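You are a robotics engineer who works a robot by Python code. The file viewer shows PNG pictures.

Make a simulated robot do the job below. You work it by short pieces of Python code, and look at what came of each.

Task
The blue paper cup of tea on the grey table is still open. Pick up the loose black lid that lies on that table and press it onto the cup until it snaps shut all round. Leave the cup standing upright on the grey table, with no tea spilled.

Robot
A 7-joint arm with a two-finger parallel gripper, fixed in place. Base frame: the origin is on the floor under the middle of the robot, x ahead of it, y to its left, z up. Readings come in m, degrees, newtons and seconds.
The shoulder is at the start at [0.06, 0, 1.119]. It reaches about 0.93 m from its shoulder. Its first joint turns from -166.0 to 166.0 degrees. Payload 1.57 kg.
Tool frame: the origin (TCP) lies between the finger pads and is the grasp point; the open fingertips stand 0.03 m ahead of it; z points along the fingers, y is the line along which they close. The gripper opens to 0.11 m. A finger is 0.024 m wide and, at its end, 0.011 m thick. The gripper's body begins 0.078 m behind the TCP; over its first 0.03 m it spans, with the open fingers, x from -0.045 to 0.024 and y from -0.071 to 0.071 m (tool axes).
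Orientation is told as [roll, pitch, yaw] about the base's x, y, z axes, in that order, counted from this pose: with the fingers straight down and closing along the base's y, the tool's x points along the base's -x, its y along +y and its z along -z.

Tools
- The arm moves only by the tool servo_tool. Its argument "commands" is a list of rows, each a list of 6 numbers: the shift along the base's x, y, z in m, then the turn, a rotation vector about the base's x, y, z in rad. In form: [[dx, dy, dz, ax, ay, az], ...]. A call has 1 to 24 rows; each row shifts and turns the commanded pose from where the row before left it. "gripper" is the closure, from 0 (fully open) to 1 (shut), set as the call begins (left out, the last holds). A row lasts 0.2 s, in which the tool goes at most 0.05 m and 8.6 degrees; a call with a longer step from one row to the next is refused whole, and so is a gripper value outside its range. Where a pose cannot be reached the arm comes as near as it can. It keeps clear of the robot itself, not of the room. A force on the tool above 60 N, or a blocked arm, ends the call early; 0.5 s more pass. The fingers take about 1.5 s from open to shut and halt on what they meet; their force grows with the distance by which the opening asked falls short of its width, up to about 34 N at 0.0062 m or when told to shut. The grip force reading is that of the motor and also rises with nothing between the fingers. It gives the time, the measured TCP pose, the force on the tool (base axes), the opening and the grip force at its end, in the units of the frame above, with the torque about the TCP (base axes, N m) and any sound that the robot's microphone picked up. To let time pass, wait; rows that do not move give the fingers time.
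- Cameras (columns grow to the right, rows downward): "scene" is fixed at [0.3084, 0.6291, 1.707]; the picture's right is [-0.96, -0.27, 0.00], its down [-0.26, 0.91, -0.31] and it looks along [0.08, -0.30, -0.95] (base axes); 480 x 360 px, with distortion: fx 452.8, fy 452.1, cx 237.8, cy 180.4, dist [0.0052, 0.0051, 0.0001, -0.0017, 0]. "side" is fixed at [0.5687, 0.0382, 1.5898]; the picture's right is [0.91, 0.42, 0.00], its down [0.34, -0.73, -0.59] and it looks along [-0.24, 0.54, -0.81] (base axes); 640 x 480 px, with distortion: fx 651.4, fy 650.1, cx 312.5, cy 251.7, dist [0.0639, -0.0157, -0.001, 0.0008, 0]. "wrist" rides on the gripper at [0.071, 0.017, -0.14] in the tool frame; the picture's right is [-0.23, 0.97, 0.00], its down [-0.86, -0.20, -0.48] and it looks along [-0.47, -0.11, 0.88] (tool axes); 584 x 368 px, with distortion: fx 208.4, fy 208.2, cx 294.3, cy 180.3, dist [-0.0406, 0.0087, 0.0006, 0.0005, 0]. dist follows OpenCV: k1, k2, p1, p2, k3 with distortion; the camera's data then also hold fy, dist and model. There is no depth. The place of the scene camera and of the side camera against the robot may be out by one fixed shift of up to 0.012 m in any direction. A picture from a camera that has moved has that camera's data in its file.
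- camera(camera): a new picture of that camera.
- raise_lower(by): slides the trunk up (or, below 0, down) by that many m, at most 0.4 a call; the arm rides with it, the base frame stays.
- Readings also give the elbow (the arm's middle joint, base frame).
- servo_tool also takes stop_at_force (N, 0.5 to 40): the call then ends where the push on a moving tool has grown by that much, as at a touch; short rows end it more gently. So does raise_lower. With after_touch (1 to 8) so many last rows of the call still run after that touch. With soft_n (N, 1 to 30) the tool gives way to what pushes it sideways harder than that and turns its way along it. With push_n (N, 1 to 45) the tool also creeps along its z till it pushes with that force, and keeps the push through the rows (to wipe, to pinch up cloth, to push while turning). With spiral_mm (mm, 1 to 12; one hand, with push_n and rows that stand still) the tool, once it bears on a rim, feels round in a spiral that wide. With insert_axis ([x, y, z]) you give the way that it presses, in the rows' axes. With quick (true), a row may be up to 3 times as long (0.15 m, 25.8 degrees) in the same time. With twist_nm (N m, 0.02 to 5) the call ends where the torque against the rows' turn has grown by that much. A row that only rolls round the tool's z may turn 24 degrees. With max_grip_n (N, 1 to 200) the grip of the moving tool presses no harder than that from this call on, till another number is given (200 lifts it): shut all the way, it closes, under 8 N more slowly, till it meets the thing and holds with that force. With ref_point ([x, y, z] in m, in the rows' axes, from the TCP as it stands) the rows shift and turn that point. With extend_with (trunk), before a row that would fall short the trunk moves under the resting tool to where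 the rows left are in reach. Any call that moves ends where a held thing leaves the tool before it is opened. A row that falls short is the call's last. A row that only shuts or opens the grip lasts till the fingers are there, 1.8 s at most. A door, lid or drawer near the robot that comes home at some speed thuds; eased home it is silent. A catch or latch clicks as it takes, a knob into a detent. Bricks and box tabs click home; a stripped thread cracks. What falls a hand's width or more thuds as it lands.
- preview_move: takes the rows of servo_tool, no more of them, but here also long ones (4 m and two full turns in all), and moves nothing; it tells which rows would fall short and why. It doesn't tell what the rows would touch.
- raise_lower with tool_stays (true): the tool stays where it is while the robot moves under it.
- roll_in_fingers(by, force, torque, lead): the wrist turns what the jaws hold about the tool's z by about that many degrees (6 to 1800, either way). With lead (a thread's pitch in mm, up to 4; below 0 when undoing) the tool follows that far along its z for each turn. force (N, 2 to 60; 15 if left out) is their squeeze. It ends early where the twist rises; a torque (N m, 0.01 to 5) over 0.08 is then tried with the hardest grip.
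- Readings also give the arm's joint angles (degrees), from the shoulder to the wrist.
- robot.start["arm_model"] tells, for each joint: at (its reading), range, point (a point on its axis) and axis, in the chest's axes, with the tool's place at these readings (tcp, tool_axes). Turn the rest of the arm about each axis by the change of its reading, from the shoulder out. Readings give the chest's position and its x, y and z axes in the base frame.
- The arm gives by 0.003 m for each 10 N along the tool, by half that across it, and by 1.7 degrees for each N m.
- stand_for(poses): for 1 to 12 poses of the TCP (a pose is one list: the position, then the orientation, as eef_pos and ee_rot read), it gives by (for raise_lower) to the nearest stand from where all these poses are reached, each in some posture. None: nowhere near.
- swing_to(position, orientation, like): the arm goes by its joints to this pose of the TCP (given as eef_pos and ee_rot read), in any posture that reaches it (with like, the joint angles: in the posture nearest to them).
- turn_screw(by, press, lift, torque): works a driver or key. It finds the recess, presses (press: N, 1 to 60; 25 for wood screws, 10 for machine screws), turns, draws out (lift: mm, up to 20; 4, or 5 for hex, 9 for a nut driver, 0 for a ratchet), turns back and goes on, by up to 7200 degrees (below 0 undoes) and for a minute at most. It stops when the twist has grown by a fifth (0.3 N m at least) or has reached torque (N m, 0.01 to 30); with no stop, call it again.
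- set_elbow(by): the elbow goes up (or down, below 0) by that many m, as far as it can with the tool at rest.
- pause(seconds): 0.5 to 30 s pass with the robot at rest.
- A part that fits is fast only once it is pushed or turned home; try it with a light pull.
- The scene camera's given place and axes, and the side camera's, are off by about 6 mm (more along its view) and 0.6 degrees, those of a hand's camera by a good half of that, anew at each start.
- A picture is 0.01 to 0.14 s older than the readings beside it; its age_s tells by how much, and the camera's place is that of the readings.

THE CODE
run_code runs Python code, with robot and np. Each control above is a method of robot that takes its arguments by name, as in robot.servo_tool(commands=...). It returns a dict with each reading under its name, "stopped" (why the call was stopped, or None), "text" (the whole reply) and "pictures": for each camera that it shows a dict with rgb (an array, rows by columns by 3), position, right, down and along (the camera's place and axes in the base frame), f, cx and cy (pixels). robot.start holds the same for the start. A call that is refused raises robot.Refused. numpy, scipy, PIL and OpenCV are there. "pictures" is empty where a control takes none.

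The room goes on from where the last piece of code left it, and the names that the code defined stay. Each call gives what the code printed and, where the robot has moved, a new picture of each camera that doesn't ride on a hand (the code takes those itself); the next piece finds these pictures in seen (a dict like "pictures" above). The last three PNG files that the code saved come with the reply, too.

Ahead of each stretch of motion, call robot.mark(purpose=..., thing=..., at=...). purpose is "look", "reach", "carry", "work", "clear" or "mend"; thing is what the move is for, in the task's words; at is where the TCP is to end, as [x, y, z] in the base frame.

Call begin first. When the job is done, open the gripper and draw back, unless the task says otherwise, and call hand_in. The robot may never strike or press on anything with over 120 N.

Request:
begin()

```text
The code runs in /workdir/runs/start0.
t: 0.0
eef_pos: [0.083, 0.3888, 1.0605]
ee_rot: [0.0, 0.1, 0.0]
force: [0.6, -0.4, 0.3]
torque: [0.0, 0.03, 0.02]
finger_gap: 0.1098
grasp_force: 0.1
joint angles: [-86.6, -16.6, 32.0, 96.9, -0.1, 67.7, 86.6]
elbow: [0.0638, 0.0312, 1.4095]
trunk travel left (down, up): [-0.526, 0.064]
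chest position: [0.0007, 0.0012, 1.1194]
chest axes: [[1.0, 0.0004, 0.0], [-0.0004, 1.0, -0.0001], [0.0, 0.0001, 1.0]]
at 0 s; pictures: scene, side
```

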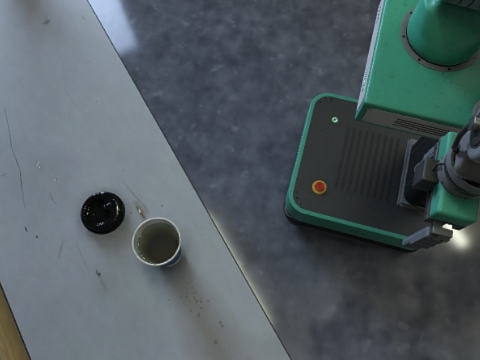

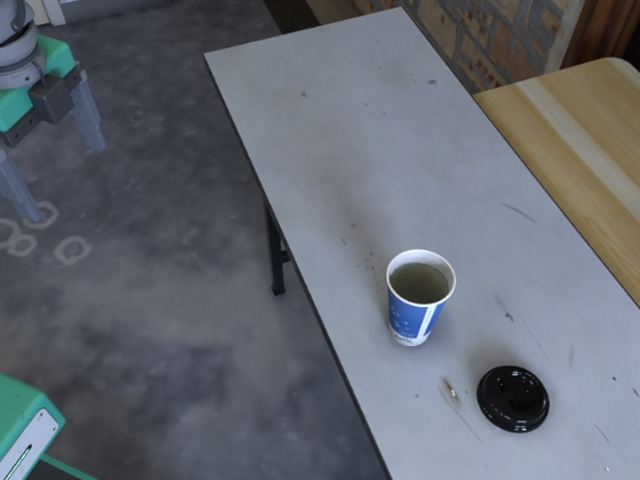

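```python
import cv2, json
from PIL import Image
print({k:v for k,v in robot.start.items() if k not in('pictures',)})
P=robot.start['pictures']
for k,v in P.items():
    print(k,{a:b for a,b in v.items() if a!='rgb'})
def crop(rgb,x0,y0,x1,y1,s,name):
    im=cv2.resize(rgb[y0:y1,x0:x1],None,fx=s,fy=s,interpolation=cv2.INTER_CUBIC)
    Image.fromarray(im).save(name)
crop(P['scene']['rgb'],60,170,210,290,7,'a.png')
crop(P['side']['rgb'],360,230,570,450,5,'b.png')
w=robot.camera(camera='wrist')
print(w['text'])
Image.fromarray(w['pictures']['wrist']['rgb']).save('c.png')
print({a:b for a,b in w['pictures']['wrist'].items() if a!='rgb'})
```

```text
{'stopped': None, 'text': 't: 0.0\neef_pos: [0.083, 0.3888, 1.0605]\nee_rot: [0.0, 0.1, 0.0]\nforce: [0.6, -0.4, 0.3]\ntorque: [0.0, 0.03, 0.02]\nfinger_gap: 0.1098\ngrasp_force: 0.1\njoint angles: [-86.6, -16.6, 32.0, 96.9, -0.1, 67.7, 86.6]\nelbow: [0.0638, 0.0312, 1.4095]\ntrunk travel left (down, up): [-0.526, 0.064]\nchest position: [0.0007, 0.0012, 1.1194]\nchest axes: [[1.0, 0.0004, 0.0], [-0.0004, 1.0, -0.0001], [0.0, 0.0001, 1.0]]', 't': 0.0, 'eef_pos': [0.083, 0.3888, 1.0605], 'ee_rot': [0.0, 0.1, 0.0], 'force': [0.6, -0.4, 0.3], 'torque': [0.0, 0.03, 0.02], 'finger_gap': 0.1098, 'grasp_force': 0.1, 'joint angles': [-86.6, -16.6, 32.0, 96.9, -0.1, 67.7, 86.6], 'elbow': [0.0638, 0.0312, 1.4095], 'trunk travel left (down, up)': [-0.526, 0.064], 'chest position': [0.0007, 0.0012, 1.1194], 'chest axes': [[1.0, 0.0004, 0.0], [-0.0004, 1.0, -0.0001], [0.0, 0.0001, 1.0]], 'arm_model': {'at': [-86.55, -16.55, 31.98, 96.86, -0.06, 67.72, 86.6], 'range': [[-164.0, 164.0], [-84.0, 118.0], [-26.0, 95.0], [2.0, 147.0], [-84.0, 84.0], [-115.0, 115.0], [-172.0, 172.0]], 'point': [[0.06, -0.0001, -0.164], [0.06, -0.0001, 0.0001], [0.0574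, -0.0446, 0.15], [0.062, 0.0326, 0.2909], [0.0792, 0.3172, 0.2142], [0.0834, 0.3886, 0.1849], [0.0833, 0.3886, 0.1149]], 'axis': [[0.0, 0.0001, -1.0], [-0.9982, 0.0601, 0.0], [-0.9982, 0.0601, 0.0], [-0.9982, 0.0601, 0.0], [-0.0228, -0.3784, -0.9254], [-0.9983, 0.0591, 0.0005], [-0.0005, 0.0001, -1.0]], 'slides': [False, False, False, False, False, False, False], 'tcp': [0.0833, 0.3886, -0.0581], 'tool_axes': [[-1.0, -0.0003, 0.0005], [-0.0003, 1.0, 0.0001], [-0.0005, 0.0001, -1.0]]}}
scene {'position': array([0.3084, 0.6291, 1.707 ]), 'right': array([-0.962, -0.273,  0.   ]), 'down': array([-0.2595,  0.9146, -0.3101]), 'along': array([ 0.0846, -0.2983, -0.9507]), 'f': 452.8, 'cx': 237.8, 'cy': 180.4, 'fy': 452.1, 'dist': array([ 0.0052,  0.0051,  0.0001, -0.0017,  0.    ]), 'model': 'radial', 'age_s': 0.11}
wrist {'position': array([0.0116, 0.4066, 1.2008]), 'right': array([0.2267, 0.974 , 0.0014]), 'down': array([ 0.8549, -0.1997,  0.4787]), 'along': array([ 0.4665, -0.1073, -0.8779]), 'f': 208.4, 'cx': 294.3, 'cy': 180.3, 'fy': 208.2, 'dist': array([-0.0406,  0.0087,  0.0006,  0.0005,  0.    ]), 'model': 'radial', 'age_s': 0.018}
side {'position': array([0.5687, 0.0382, 1.5898]), 'right': array([0.9097, 0.4154, 0.    ]), 'down': array([ 0.3355, -0.7348, -0.5894]), 'along': array([-0.2448,  0.5362, -0.8078]), 'f': 651.4, 'cx': 312.5, 'cy': 251.7, 'fy': 650.1, 'dist': array([ 0.0639, -0.0157, -0.001 ,  0.0008,  0.    ]), 'model': 'radial', 'age_s': 0.062}
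taken
{'position': array([0.0116, 0.4066, 1.2008]), 'right': array([0.2267, 0.974 , 0.0014]), 'down': array([ 0.8549, -0.1997,  0.4787]), 'along': array([ 0.4665, -0.1073, -0.8779]), 'f': 208.4, 'cx': 294.3, 'cy': 180.3, 'fy': 208.2, 'dist': array([-0.0406,  0.0087,  0.0006,  0.0005,  0.    ]), 'model': 'radial', 'age_s': 0.018}
at 0 s; pictures: a.png, b.png, c.png
```

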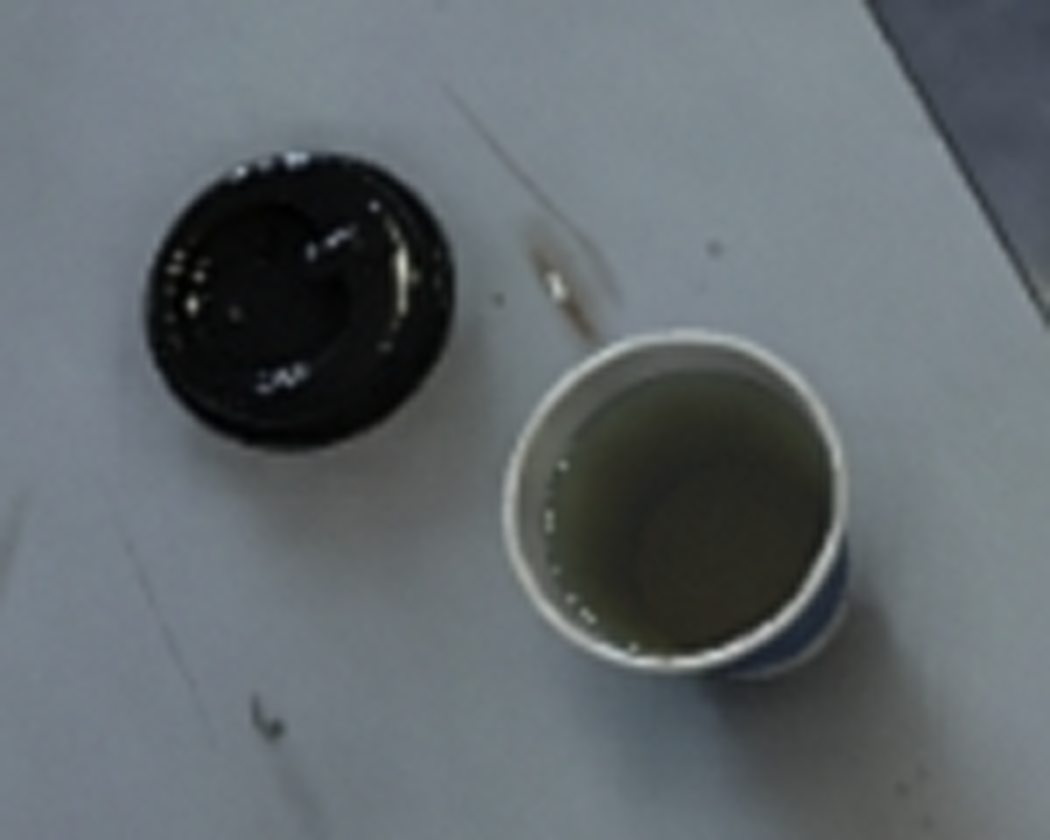

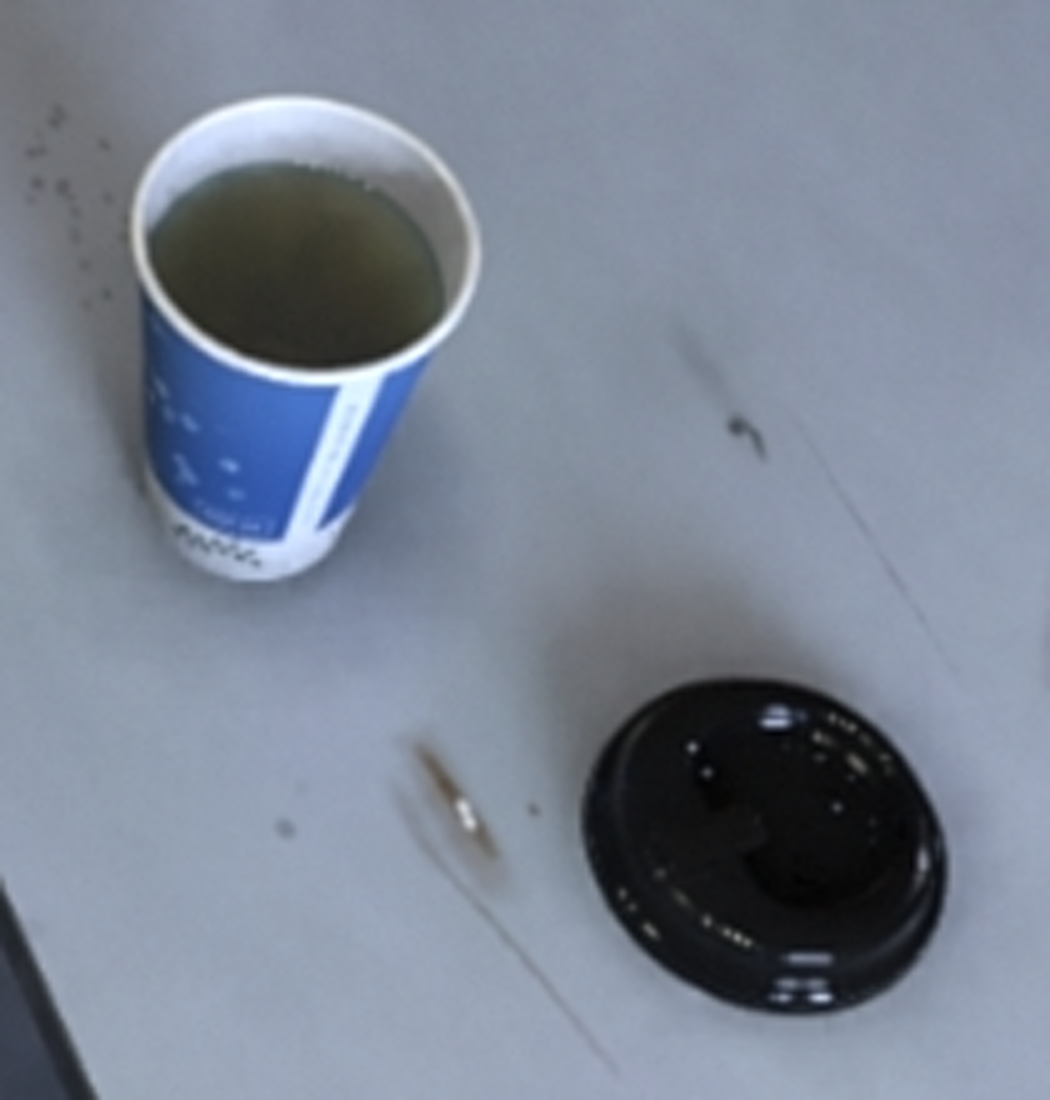

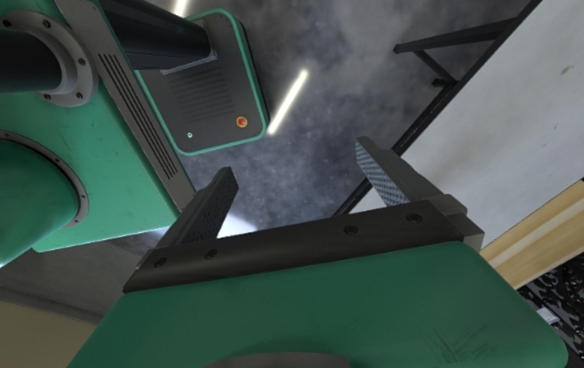

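```python
from scipy.optimize import least_squares
from scipy.ndimage import map_coordinates, gaussian_filter
from scipy.spatial.transform import Rotation as Rot
def K(c): return np.array([[c['f'],0,c['cx']],[0,c['fy'],c['cy']],[0,0,1.]])
def RC(c): return np.array([c['right'],c['down'],c['along']])
def proj(c,X):
    X=np.atleast_2d(X).astype(float)
    Y=(X-c['position'])@RC(c).T
    u,_=cv2.projectPoints(Y,np.zeros(3),np.zeros(3),K(c),np.array(c['dist'],float))
    return u[:,0]
def ray(c,uv):
    uv=np.atleast_2d(uv).astype(float)
    n=cv2.undistortPointsIter(uv[:,None],K(c),np.array(c['dist'],float),None,None,(3,50,1e-9))[:,0]
    d=np.c_[n,np.ones(len(n))]@RC(c)
    return d/np.linalg.norm(d,axis=1)[:,None]
def onz(c,uv,z):
    d=ray(c,uv); return c['position']+d*((z-c['position'][2])/d[:,2])[:,None]
def tri(obs):
    A=np.zeros((3,3));b=np.zeros(3)
    for c,uv in obs:
        d=ray(c,uv)[0];M=np.eye(3)-np.outer(d,d);A+=M;b+=M@c['position']
    X=np.linalg.solve(A,b)
    return X,[np.round(proj(c,X)[0]-uv,1) for c,uv in obs]
sc,sd=P['scene'],P['side']
fa=lambda x,y:np.array([60+(x+.5)/7-.5,170+(y+.5)/7-.5])
fb=lambda x,y:np.array([360+(x+.5)/5-.5,230+(y+.5)/5-.5])
for n,a,b in [('rim',(676,500),(306,240)),('lid',(301,300),(765,845)),('spot',(714,248),(286,828)),('dot',(498,298),(533,809)),('mark',(272,722),(738,426)),('stain',(556,287),(465,815))]:
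    print(n,tri([(sc,fa(*a)),(sd,fb(*b))]))
def radial(c,cen,r0,r1,mode,n=90,ch=None):
    g=c['rgb'].astype(float).mean(2) if ch is None else c['rgb'][...,ch].astype(float)
    out=[]
    for t in np.linspace(0,2*np.pi,n,endpoint=False):
        r=np.arange(r0,r1,.1);d=np.array([np.cos(t),np.sin(t)])
        p=cen+r[:,None]*d
        v=map_coordinates(g,[p[:,1],p[:,0]],order=3)
        if mode=='ridge': i=np.argmax(v)
        elif mode=='up': i=np.argmax(np.gradient(gaussian_filter(v,4)))
        out.append(p[i])
    return np.array(out)
def circ(cen,r,n=120):
    t=np.linspace(0,2*np.pi,n,endpoint=False)
    return np.array(cen)+r*np.c_[np.cos(t),np.sin(t),0*t]
def fitc(X):
    f=lambda p:np.linalg.norm(X[:,:2]-p[:2],axis=1)-p[2]
    s=least_squares(f,[*X[:,:2].mean(0),.04],loss='soft_l1',f_scale=.0005)
    return s.x,np.median(abs(s.fun))
rim_a=radial(sc,fa(676,500),19,28,'ridge');rim_b=radial(sd,fb(306,240),24,38,'ridge',ch=0)
lid_a=radial(sc,fa(301,300),18,27,'up');lid_b=radial(sd,fb(765,845),29,42,'up')
for z in np.arange(.80,.92,.01):
    print(round(z,3),'rim',fitc(onz(sc,rim_a,z)),fitc(onz(sd,rim_b,z)))
for z in np.arange(.70,.80,.01):
    print(round(z,3),'lid',fitc(onz(sc,lid_a,z)),fitc(onz(sd,lid_b,z)))
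```

```text
rim (array([0.49697022, 0.52532415, 0.88412632]), [array([-2. ,  0.2]), array([-2.9,  0.1])])
lid (array([0.6601695 , 0.48068124, 0.75045069]), [array([-2.2,  0. ]), array([-3.5,  0.1])])
spot (array([0.54159923, 0.43044361, 0.75201585]), [array([-1.9,  0.1]), array([-3., -0.])])
dot (array([0.6007821 , 0.46378216, 0.75219197]), [array([-2. ,  0.1]), array([-3.2,  0. ])])
mark (array([0.62014959, 0.6041824 , 0.75479679]), [array([-2.3,  0.1]), array([-3.3,  0.2])])
stain (array([0.58484591, 0.4552397 , 0.75064654]), [array([-1.8,  0.1]), array([-2.9,  0. ])])
0.8 rim (array([0.5129081 , 0.51221708, 0.04777249]), np.float64(0.0001321692127198605)) (array([0.49151623, 0.58637326, 0.04854482]), np.float64(0.00017539075467097945))
0.81 rim (array([0.51065342, 0.51350577, 0.04724582]), np.float64(0.0001307583584253015)) (array([0.49249355, 0.57943276, 0.04793021]), np.float64(0.00017322543806503818))
0.82 rim (array([0.50839873, 0.51479445, 0.04671915]), np.float64(0.00012934653574050298)) (array([0.49347086, 0.57249225, 0.04731559]), np.float64(0.0001710588415442943))
0.83 rim (array([0.50614403, 0.51608313, 0.04619248]), np.float64(0.00012793371971141915)) (array([0.49444818, 0.56555174, 0.04670098]), np.float64(0.0001688911967012395))
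0.84 rim (array([0.50388934, 0.51737181, 0.04566581]), np.float64(0.00012651991320989514)) (array([0.49542549, 0.55861123, 0.04608637]), np.float64(0.00016672222574209278))
0.85 rim (array([0.50163464, 0.51866049, 0.04513914]), np.float64(0.0001251051032964065)) (array([0.4964028 , 0.55167071, 0.04547175]), np.float64(0.00016455247238465406))
0.86 rim (array([0.49937994, 0.51994917, 0.04461247]), np.float64(0.00012368928367213067)) (array([0.4973801 , 0.54473019, 0.04485714]), np.float64(0.0001624406240911709))
0.87 rim (array([0.49712524, 0.52123785, 0.04408579]), np.float64(0.00012227241845391007)) (array([0.49835741, 0.53778966, 0.04424252]), np.float64(0.00016032616770941116))
0.88 rim (array([0.49487054, 0.52252653, 0.04355912]), np.float64(0.00012085457441148723)) (array([0.49933471, 0.53084913, 0.0436279 ]), np.float64(0.00015820907844612403))
0.89 rim (array([0.49261583, 0.5238152 , 0.04303244]), np.float64(0.00011943567966212626)) (array([0.50031201, 0.5239086 , 0.04301328]), np.float64(0.00015608943864416774))
0.9 rim (array([0.49036113, 0.52510388, 0.04250576]), np.float64(0.00011801573900924872)) (array([0.50128931, 0.51696806, 0.04239866]), np.float64(0.00015396676520824243))
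0.91 rim (array([0.48810642, 0.52639256, 0.04197909]), np.float64(0.00011659474923572319)) (array([0.50226661, 0.51002752, 0.04178404]), np.float64(0.00015184147094681605))
0.7 lid (array([0.67400044, 0.47141399, 0.04998824]), np.float64(0.00038364684966004856)) (array([0.66946213, 0.51087104, 0.05147798]), np.float64(0.00042177379191073866))
0.71 lid (array([0.67036966, 0.47298006, 0.04949154]), np.float64(0.00038017511417548847)) (array([0.66832976, 0.50556055, 0.05089924]), np.float64(0.00041884059095925047))
0.72 lid (array([0.66673887, 0.47454613, 0.04899483]), np.float64(0.0003767086008708981)) (array([0.66719739, 0.50025005, 0.05032051]), np.float64(0.00041589632055244116))
0.73 lid (array([0.66310809, 0.47611221, 0.04849813]), np.float64(0.00037324716459714163)) (array([0.66606502, 0.49493954, 0.04974177]), np.float64(0.00041293900589207955))
0.74 lid (array([0.65947731, 0.47767829, 0.04800143]), np.float64(0.00036979090239927515)) (array([0.66493266, 0.48962903, 0.04916303]), np.float64(0.00040996910560875746))
0.75 lid (array([0.65584652, 0.47924438, 0.04750472]), np.float64(0.0003663398194994026)) (array([0.66380029, 0.4843185 , 0.0485843 ]), np.float64(0.00040698618652238935))
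0.76 lid (array([0.65221574, 0.48081048, 0.04700801]), np.float64(0.00036289398657695857)) (array([0.66266792, 0.47900795, 0.04800557]), np.float64(0.0004039898512937373))
0.77 lid (array([0.64858495, 0.48237658, 0.04651131]), np.float64(0.0003594533550695875)) (array([0.66153555, 0.4736974 , 0.04742684]), np.float64(0.0004005213637634786))
0.78 lid (array([0.64495416, 0.48394269, 0.0460146 ]), np.float64(0.00035601816964286187)) (array([0.66040318, 0.46838683, 0.04684811]), np.float64(0.0003959105958264049))
0.79 lid (array([0.64132337, 0.48550881, 0.04551789]), np.float64(0.000352588252112887)) (array([0.65927081, 0.46307625, 0.04626938]), np.float64(0.0003899817573589717))
0.8 lid (array([0.63769258, 0.48707493, 0.04502118]), np.float64(0.0003491637029116937)) (array([0.65813843, 0.45776566, 0.04569066]), np.float64(0.0003840613837957918))
at 0 s; pictures: none, as the robot has not moved
```

```python
def avgpic(name,n=8):
    ps=[robot.camera(camera=name)['pictures'][name] for _ in range(n)]
    c=dict(ps[-1]);c['rgb']=np.mean([p['rgb'].astype(float) for p in ps],0);return c
def crop(rgb,x0,y0,x1,y1,s,name=None,gam=1,gain=1):
    im=cv2.resize(rgb[y0:y1,x0:x1].astype(np.float32),None,fx=s,fy=s,interpolation=cv2.INTER_CUBIC)
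    im=(255*np.clip(gain*im/255,0,1)**gam).astype(np.uint8)
    if name: Image.fromarray(im).save(name)
    return im
sd0=avgpic('side');sc0=avgpic('scene');w0=avgpic('wrist')
crop(sd0['rgb'],468,355,558,442,10,'a.png',.6,3)
crop(sd0['rgb'],0,0,140,240,5,'b.png',.8)
crop(sc0['rgb'],380,90,480,270,6,'c.png',.7)
AM=robot.start['arm_model']
def fk(q):
    R=np.eye(3);t=np.zeros(3);pts=[]
    for i in range(7):
        p=np.array(AM['point'][i]);a=np.array(AM['axis'][i]);a/=np.linalg.norm(a)
        pts.append(R@p+t)
        Ri=Rot.from_rotvec(a*np.radians(q[i]-AM['at'][i])).as_matrix()
        t=R@(p-Ri@p)+t;R=R@Ri
    return R@np.array(AM['tcp'])+t,R@np.array(AM['tool_axes']).T,pts
R0=np.diag([-1.,1,-1])
def Rt(rpy): return Rot.from_euler('xyz',rpy,degrees=True).as_matrix()@R0
print(Rt([0,-25,38.7]))
for lean in (15,20,22,25,30,35):
    print(lean,robot.stand_for(poses=[[.652,.474,.785,0,-lean,38.7]])['text'])
for lean in (0,3,6,10,25):
    print('cup',lean,robot.stand_for(poses=[[.497,.524,.93,0,-lean,50]])['text'])
```

```text
[[-0.70731016 -0.62524266  0.32982414]
 [-0.56666229  0.78043041  0.26423896]
 [-0.42261826  0.         -0.90630779]]
15 by: None
20 by: None
22 by: None
25 by: None
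30 by: -0.1
35 by: -0.1
cup 0 by: None
cup 3 by: None
cup 6 by: None
cup 10 by: 0.0
cup 25 by: 0.0
at 0 s; pictures: scene, side, a.png, b.png, c.png
```

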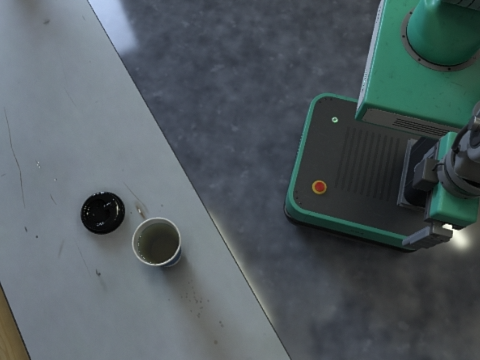

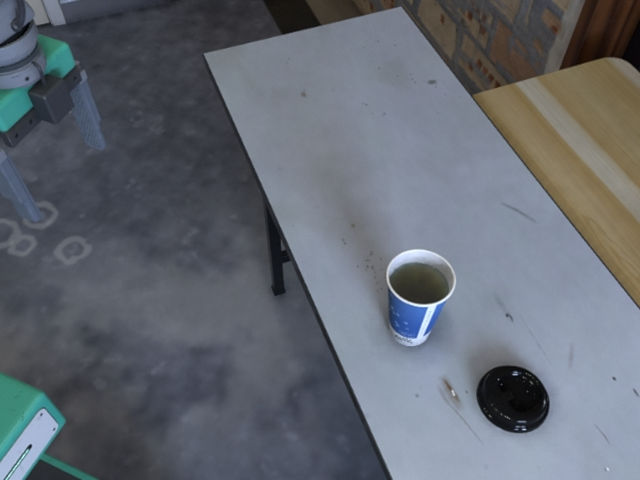

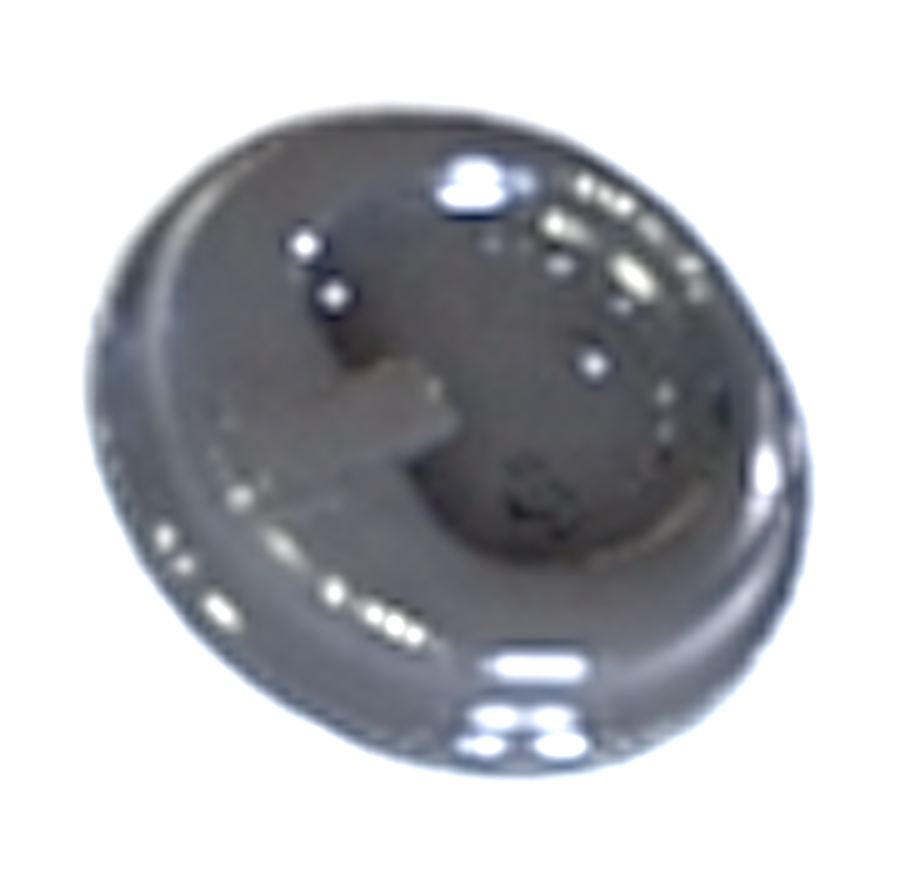

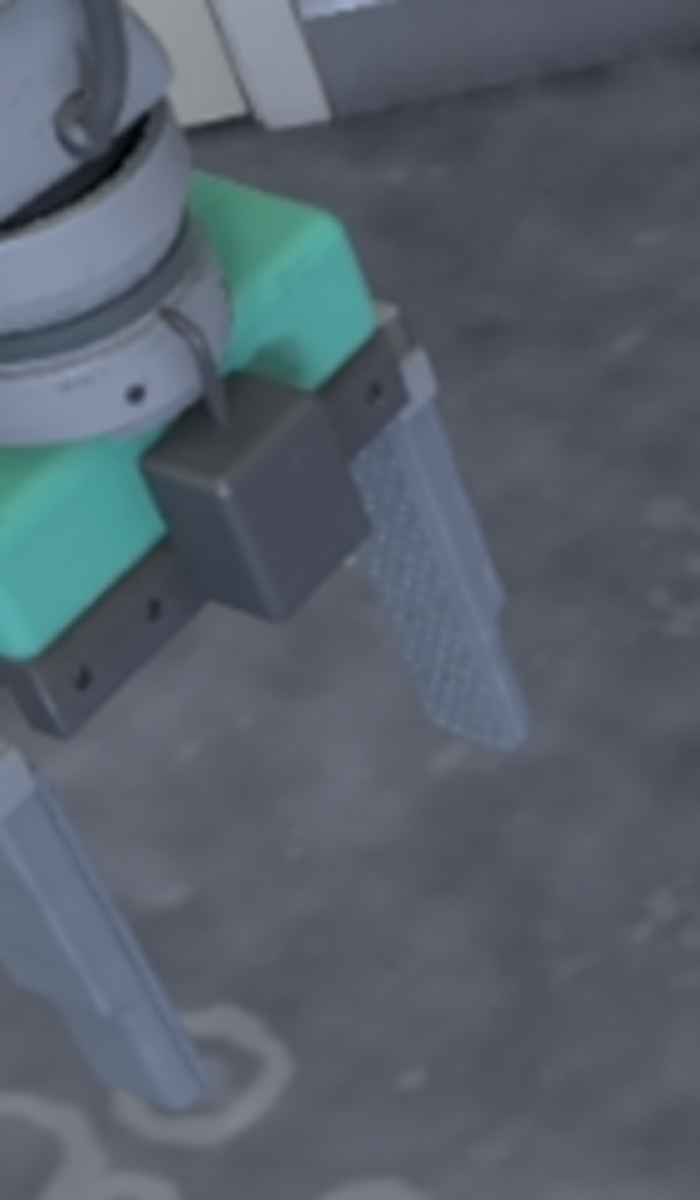

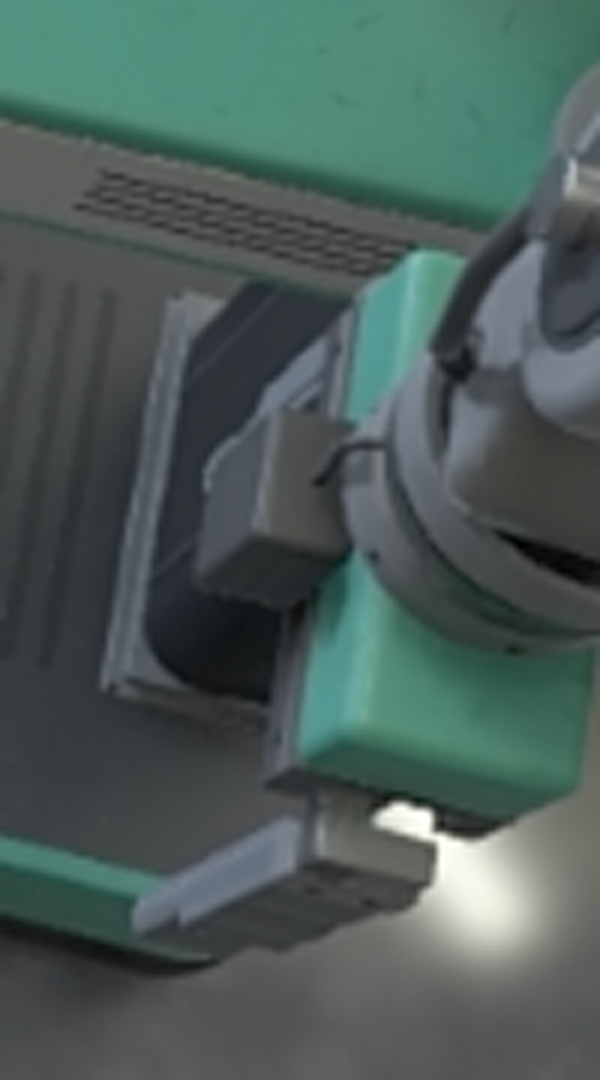

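```python
def rows_to(p0,r0,p1,r1):
    rv=Rot.from_matrix(Rt(r1)@Rt(r0).T).as_rotvec()
    return [*(np.array(p1)-p0),*rv]
p0=np.array(robot.start['eef_pos']);r0=robot.start['ee_rot']
LID=np.array([.659,.480,.752]);CUP=np.array([.497,.524,.887])
for lean in (30,33,36,40):
    r=[0,-lean,50];R=Rt(r)
    off=R@np.array([.009,0,.03])
    g=LID+[0,0,.003]-off;c=CUP-off
    pts=[g+[-.03,-.05,.2],g+[0,0,.05],g,g+[0,0,.17],c+[0,0,.03],c]
    rows=[rows_to(p0,r0,pts[0],r)]+[[*(b-a),0,0,0] for a,b in zip(pts,pts[1:])]
    print(lean,g,robot.preview_move(commands=[list(map(float,x)) for x in rows])['text'])
    print(robot.stand_for(poses=[[*map(float,p),*r] for p in pts])['text'])
best=[]
for a in range(-26,96,4):
    for b in range(2,60,4):
        _,_,pts=fk([0,0,a,b,0,0,0]);best.append((np.linalg.norm(pts[5]-pts[1]),a,b))
print(sorted(best)[-3:])
im=crop(w0['rgb'],140,110,480,280,4,None,.6,1.3)
R=Rt(r0)
for sy in(-1,1):
    for x in(-.012,.012):
        for y in(.055,.066):
            u=proj(w0,p0+R@np.array([x,sy*y,.03]))[0]
            cv2.circle(im,(int((u[0]-140+.5)*4),int((u[1]-110+.5)*4)),2,(255,0,0),-1)
Image.fromarray(im).save('a.png')
im=crop(sd0['rgb'],0,60,140,240,6,None,.8)
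for sy in(-1,1):
    for x in(-.012,.012):
        for y in(.055,.066):
            u=proj(sd0,p0+R@np.array([x,sy*y,.03]))[0]
            cv2.circle(im,(int((u[0]+.5)*6),int((u[1]-60+.5)*6)),2,(255,0,0),-1)
Image.fromarray(im).save('b.png')
```

```text
30 [0.65436822 0.47448006 0.78548076] every row is in reach
by: 0.0
33 [0.65334917 0.4732656  0.78506187] every row is in reach
by: 0.0
36 [0.6523456  0.4720696  0.78456058] every row is in reach
by: 0.0
40 [0.65103636 0.4705093  0.78376642] every row is in reach
by: 0.0
[(np.float64(0.6889957650183558), -14, 22), (np.float64(0.6890345884265193), -10, 18), (np.float64(0.6891223907624402), -14, 18)]
at 0 s; pictures: scene, side, a.png, b.png
```

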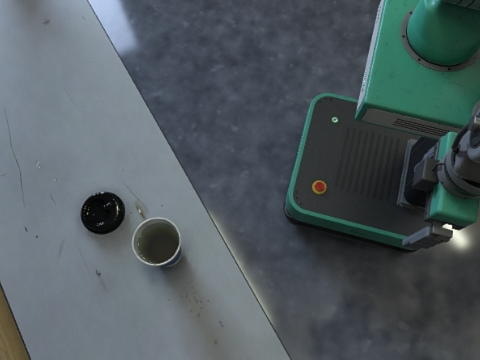

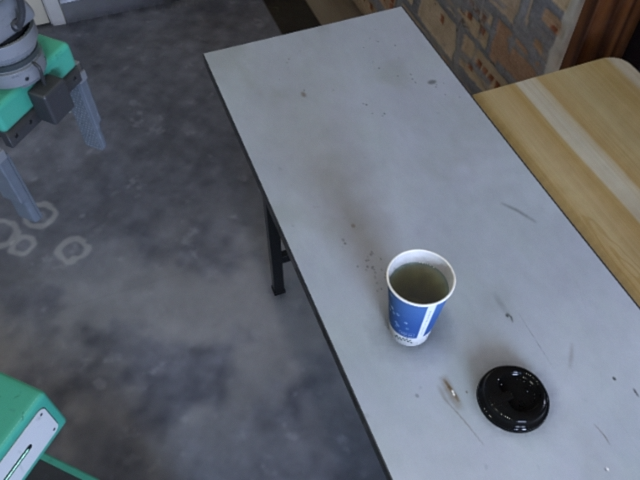

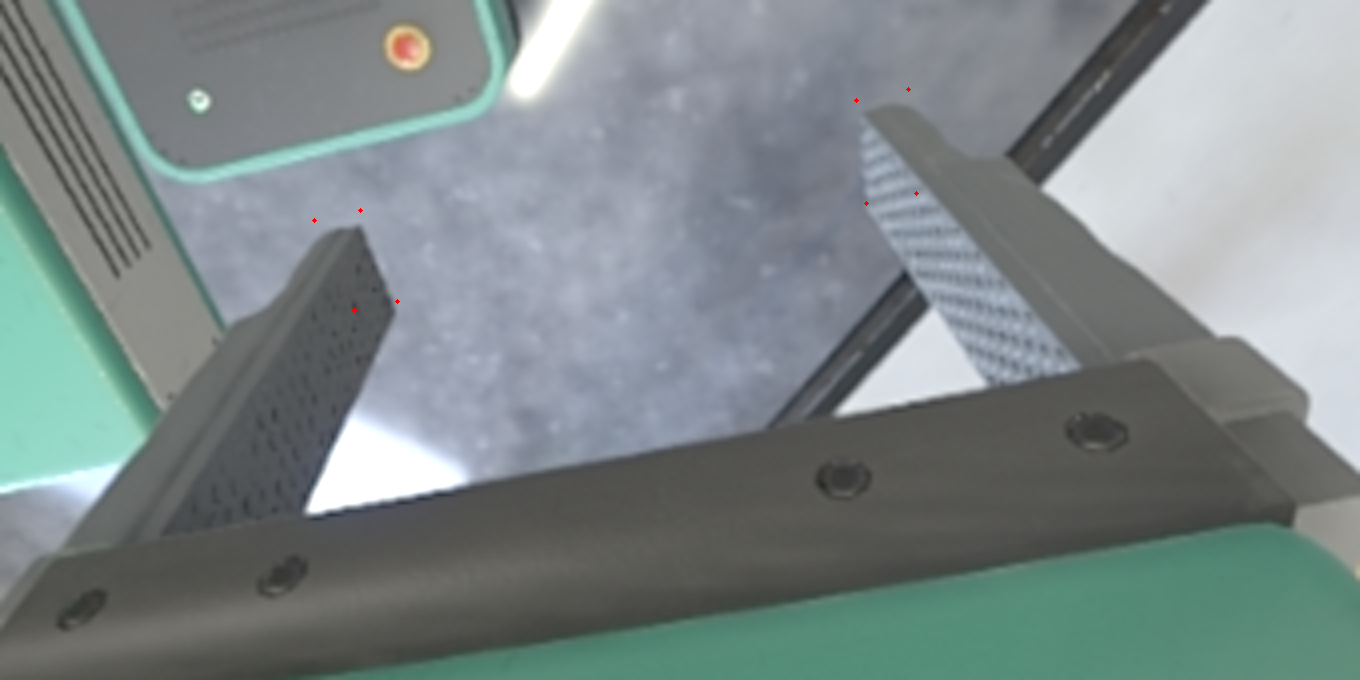

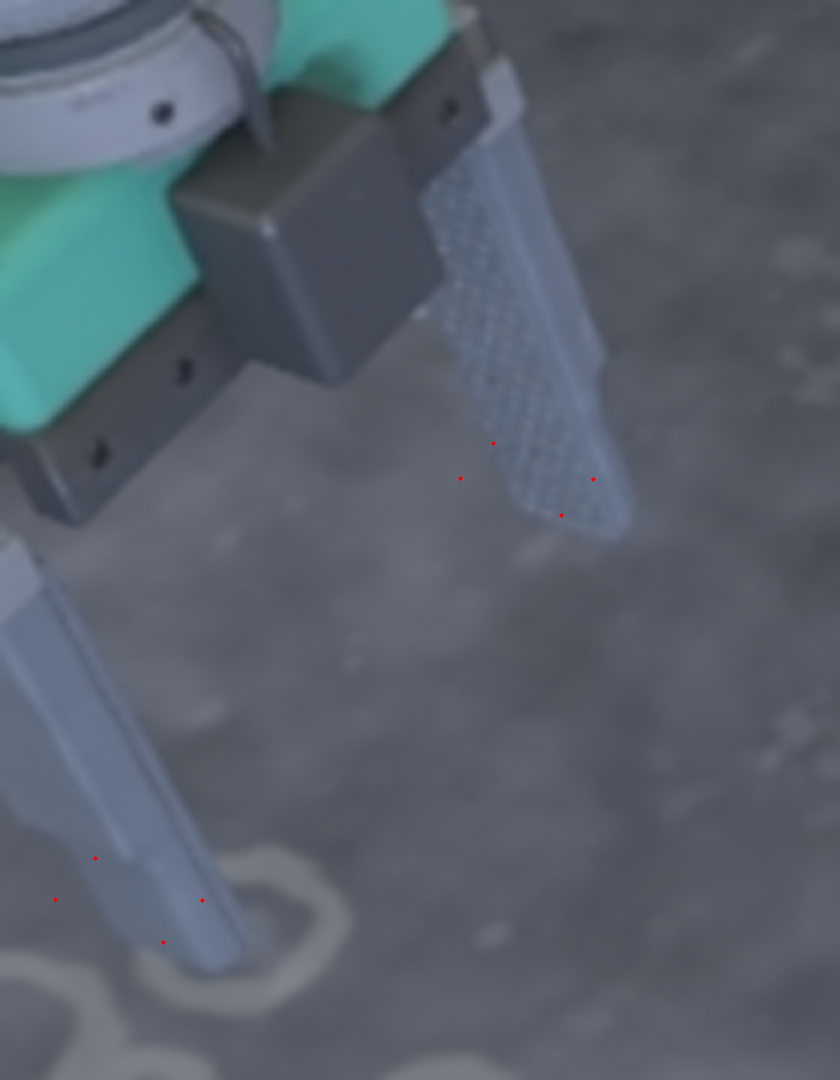

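```python
from scipy.spatial.transform import Slerp
cur=robot.start
def show(r):
    print({k:r[k] for k in r if k in('t','eef_pos','ee_rot','force','torque','finger_gap','grasp_force','joint angles','stopped','chest position')})
    for l in r['text'].split('\n'):
        if l.split(':')[0] not in('t','eef_pos','ee_rot','force','torque','finger_gap','grasp_force','joint angles','elbow','trunk travel left (down, up)','chest position','chest axes'): print('  >',l)
def path_rows(ctrl,r1,n):
    pts=[np.array(cur['eef_pos'])]+[np.array(c,float) for c in ctrl]
    def bez(s):
        q=pts
        while len(q)>1:q=[a+(b-a)*s for a,b in zip(q,q[1:])]
        return q[0]
    sl=Slerp([0,1],Rot.from_matrix([Rt(cur['ee_rot']),Rt(r1 if r1 is not None else cur['ee_rot'])]))
    u=np.linspace(0,1,n+1);s=np.clip(.3*u+.7*(1-np.cos(np.pi*u))/2,0,1)
    return [[*map(float,bez(b)-bez(a)),*map(float,(sl(b)*sl(a).inv()).as_rotvec())] for a,b in zip(s,s[1:])]
def go(ctrl,r1,n,**kw):
    global cur
    cur=robot.servo_tool(commands=path_rows(ctrl,r1,n),**kw);show(cur);return cur
RG=[0,-32,50]
robot.mark(purpose='reach',thing='black lid',at=[.57,.44,.97])
go([[.40,.41,1.06],[.57,.44,.97]],RG,16)
s1=cur;w1=avgpic('wrist',4);sd1=avgpic('side',3);sc1=avgpic('scene',3)
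crop(w1['rgb'],0,0,584,368,2,'a.png');
```

```text
{'stopped': None, 't': 3.8, 'eef_pos': [0.5695, 0.44, 0.9715], 'ee_rot': [0.3, -32.1, 50.0], 'force': [0.1, -0.6, 0.6], 'torque': [0.02, -0.03, 0.01], 'finger_gap': 0.1098, 'grasp_force': 0.0, 'joint angles': [-37.4, 21.9, 31.9, 65.8, -7.8, 29.0, -6.9], 'chest position': [0.0005, 0.0012, 1.1194]}
  > joints allow a turn about the tool's z of: [180.0, -160.0]
at 4 s; pictures: scene, side, a.png
```

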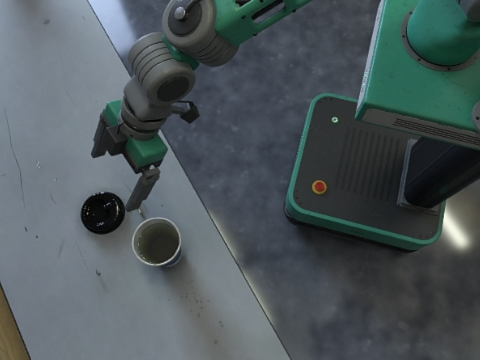

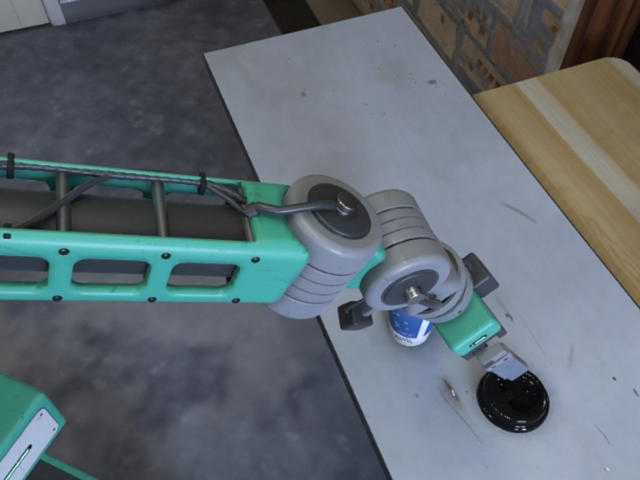

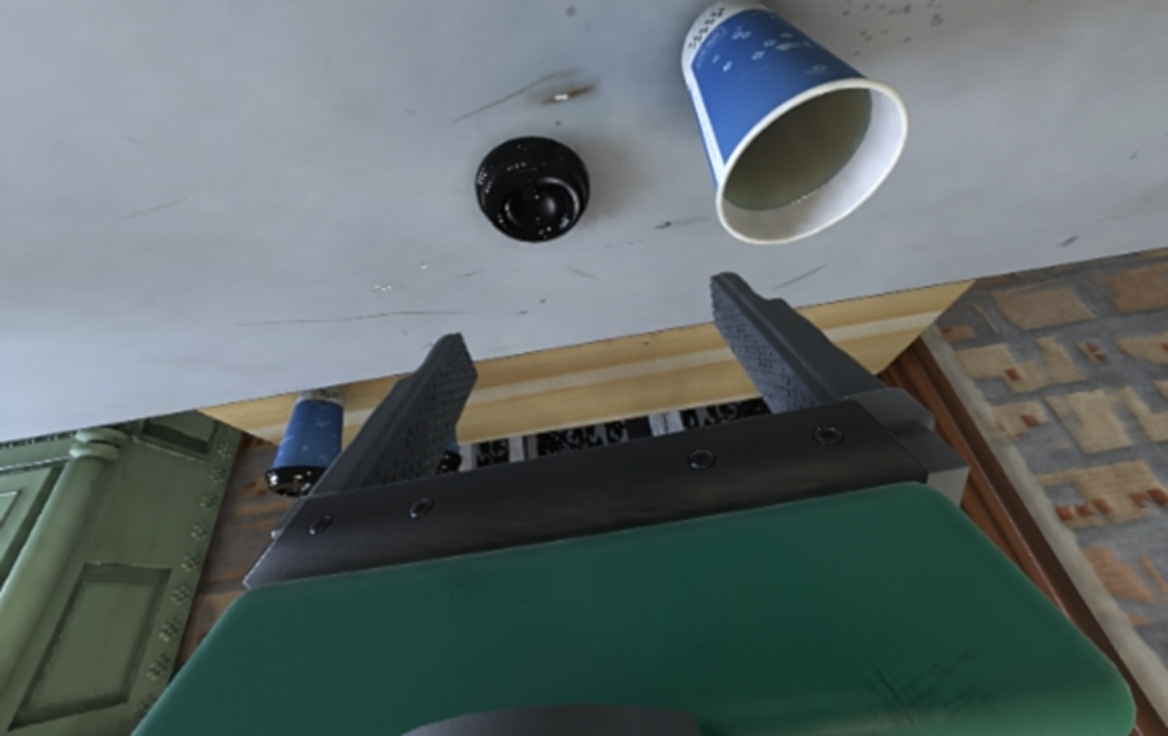

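```python
def ridge_along(c,cen,r,half=4,n=90,mode='ridge',ch=None):
    g=c['rgb'].astype(float).mean(2) if ch is None else c['rgb'][...,ch].astype(float)
    U=proj(c,circ(cen,r,n));T=np.roll(U,-1,0)-np.roll(U,1,0);N=np.c_[T[:,1],-T[:,0]];N/=np.linalg.norm(N,axis=1)[:,None]
    if np.mean(np.sum((U-U.mean(0))*N,1))<0:N=-N
    out=[]
    for u,d in zip(U,N):
        s=np.arange(-half,half,.1);p=u+s[:,None]*d
        v=map_coordinates(g,[p[:,1],p[:,0]],order=1)
        if mode=='ridge': i=np.argmax(gaussian_filter(v,6))
        elif mode=='up': i=np.argmax(np.gradient(gaussian_filter(v,5)))
        elif mode=='down': i=np.argmin(np.gradient(gaussian_filter(v,5)))
        out.append(p[i])
    return np.array(out)
def overlay(c,box,s,sets,name,gam=1,gain=1):
    im=crop(c['rgb'],*box,s,None,gam,gain)
    for U,col in sets:
        for u in U: cv2.circle(im,(int((u[0]-box[0]+.5)*s),int((u[1]-box[1]+.5)*s)),1,col,-1)
    Image.fromarray(im).save(name)
man=np.array([[720,200],[740,148],[800,99],[855,83],[895,97],[905,125],[885,175],[830,222],[770,242],[732,230]])/2-.25
for z in (.87,.88,.89,.9): print(z,fitc(onz(w1,man,z)))
f,_=fitc(onz(w1,man,.887))
rim_w1=ridge_along(w1,[f[0],f[1],.887],f[2],2.5,ch=0)
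for z in (.87,.88,.89,.9): print(z,fitc(onz(w1,rim_w1,z)))
lid_w1=radial(w1,np.array([266,94.5]),20,34,'up')
for z in (.74,.75,.76,.77): print(z,fitc(onz(w1,lid_w1,z)))
overlay(w1,(220,0,470,140),5,[(rim_w1,(255,0,0)),(lid_w1,(255,0,0))],'a.png')
crop(w1['rgb'],120,185,200,260,10,'b.png',.7,1.5)
```

```text
0.87 (array([0.49059358, 0.54555296, 0.04756146]), np.float64(0.00018359974060168718))
0.88 (array([0.48943468, 0.53458021, 0.04494511]), np.float64(0.00017560287675050246))
0.89 (array([0.48827556, 0.52360765, 0.04232861]), np.float64(0.00016734843721916137))
0.9 (array([0.48711621, 0.51263528, 0.03971195]), np.float64(0.00015883117229610957))
0.87 (array([0.49150933, 0.54482235, 0.04753485]), np.float64(0.00019643922787429893))
0.88 (array([0.49030024, 0.53389063, 0.04491894]), np.float64(0.0001857158461571612))
0.89 (array([0.48909096, 0.52295897, 0.04230303]), np.float64(0.0001749975827741307))
0.9 (array([0.48788147, 0.51202735, 0.0396871 ]), np.float64(0.00016428523420565846))
0.74 (array([0.66226294, 0.48931745, 0.05222086]), np.float64(0.001264235033893623))
0.75 (array([0.65608346, 0.48472904, 0.0505454 ]), np.float64(0.0012202711640445368))
0.76 (array([0.64990392, 0.48014058, 0.04886989]), np.float64(0.0011763579864598611))
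0.77 (array([0.64372431, 0.47555208, 0.04719436]), np.float64(0.0011324945649909407))
at 4 s; pictures: a.png, b.png
```

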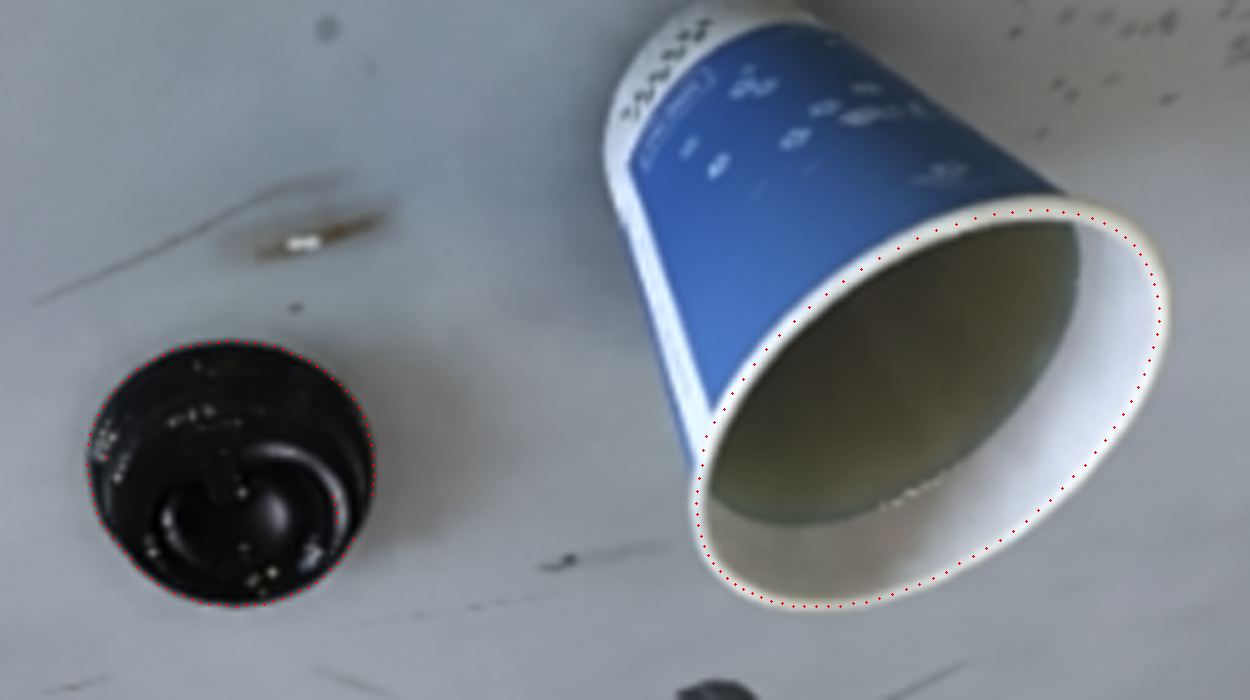

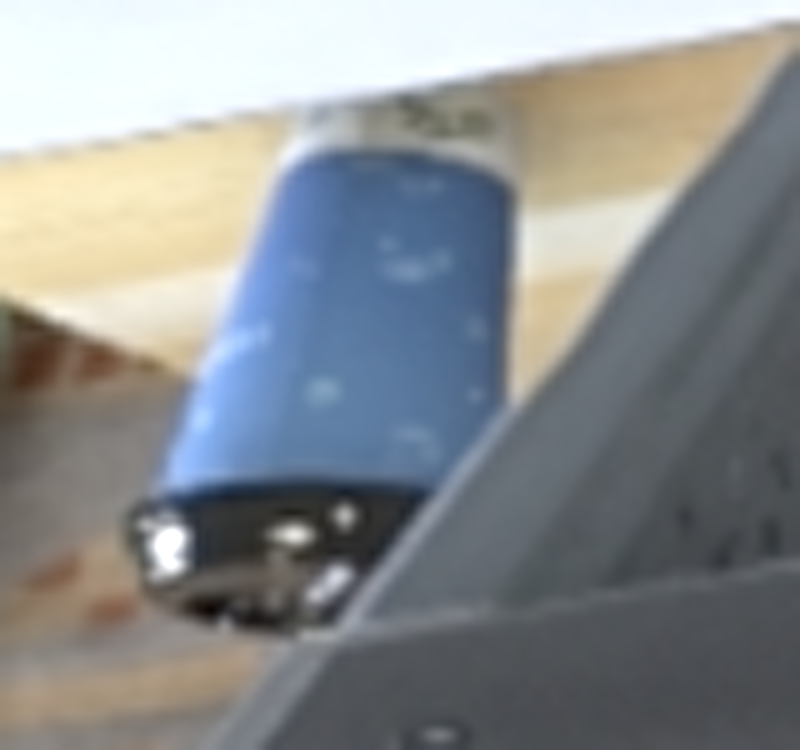

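```python
RGm=Rt(RG);off=RGm@np.array([.009,0,.03]);print(off)
LID=np.array([.650,.479,.755])
pg=LID-off+[0,0,.048]
robot.mark(purpose='reach',thing='black lid',at=pg.tolist())
go([pg+[-.005,-.005,.09],pg],RG,9)
s2=cur;w2=avgpic('wrist',6);sd2=avgpic('side',3);sc2=avgpic('scene',3)
crop(w2['rgb'],0,0,584,368,2,'a.png');crop(w2['rgb'],200,50,390,200,6,'b.png',.6,2);
```

```text
[ 0.00531273  0.00633147 -0.03021072]
{'stopped': None, 't': 6.1, 'eef_pos': [0.6452, 0.4714, 0.8301], 'ee_rot': [0.0, -32.0, 50.0], 'force': [0.6, -1.3, -0.3], 'torque': [-0.02, 0.0, 0.01], 'finger_gap': 0.1098, 'grasp_force': 0.1, 'joint angles': [-35.5, 56.3, 24.1, 40.7, -8.6, 27.4, -8.4], 'chest position': [0.0007, 0.0013, 1.1194]}
  > joints allow a turn about the tool's z of: [180.0, -160.0]
at 6 s; pictures: scene, side, a.png, b.png
```

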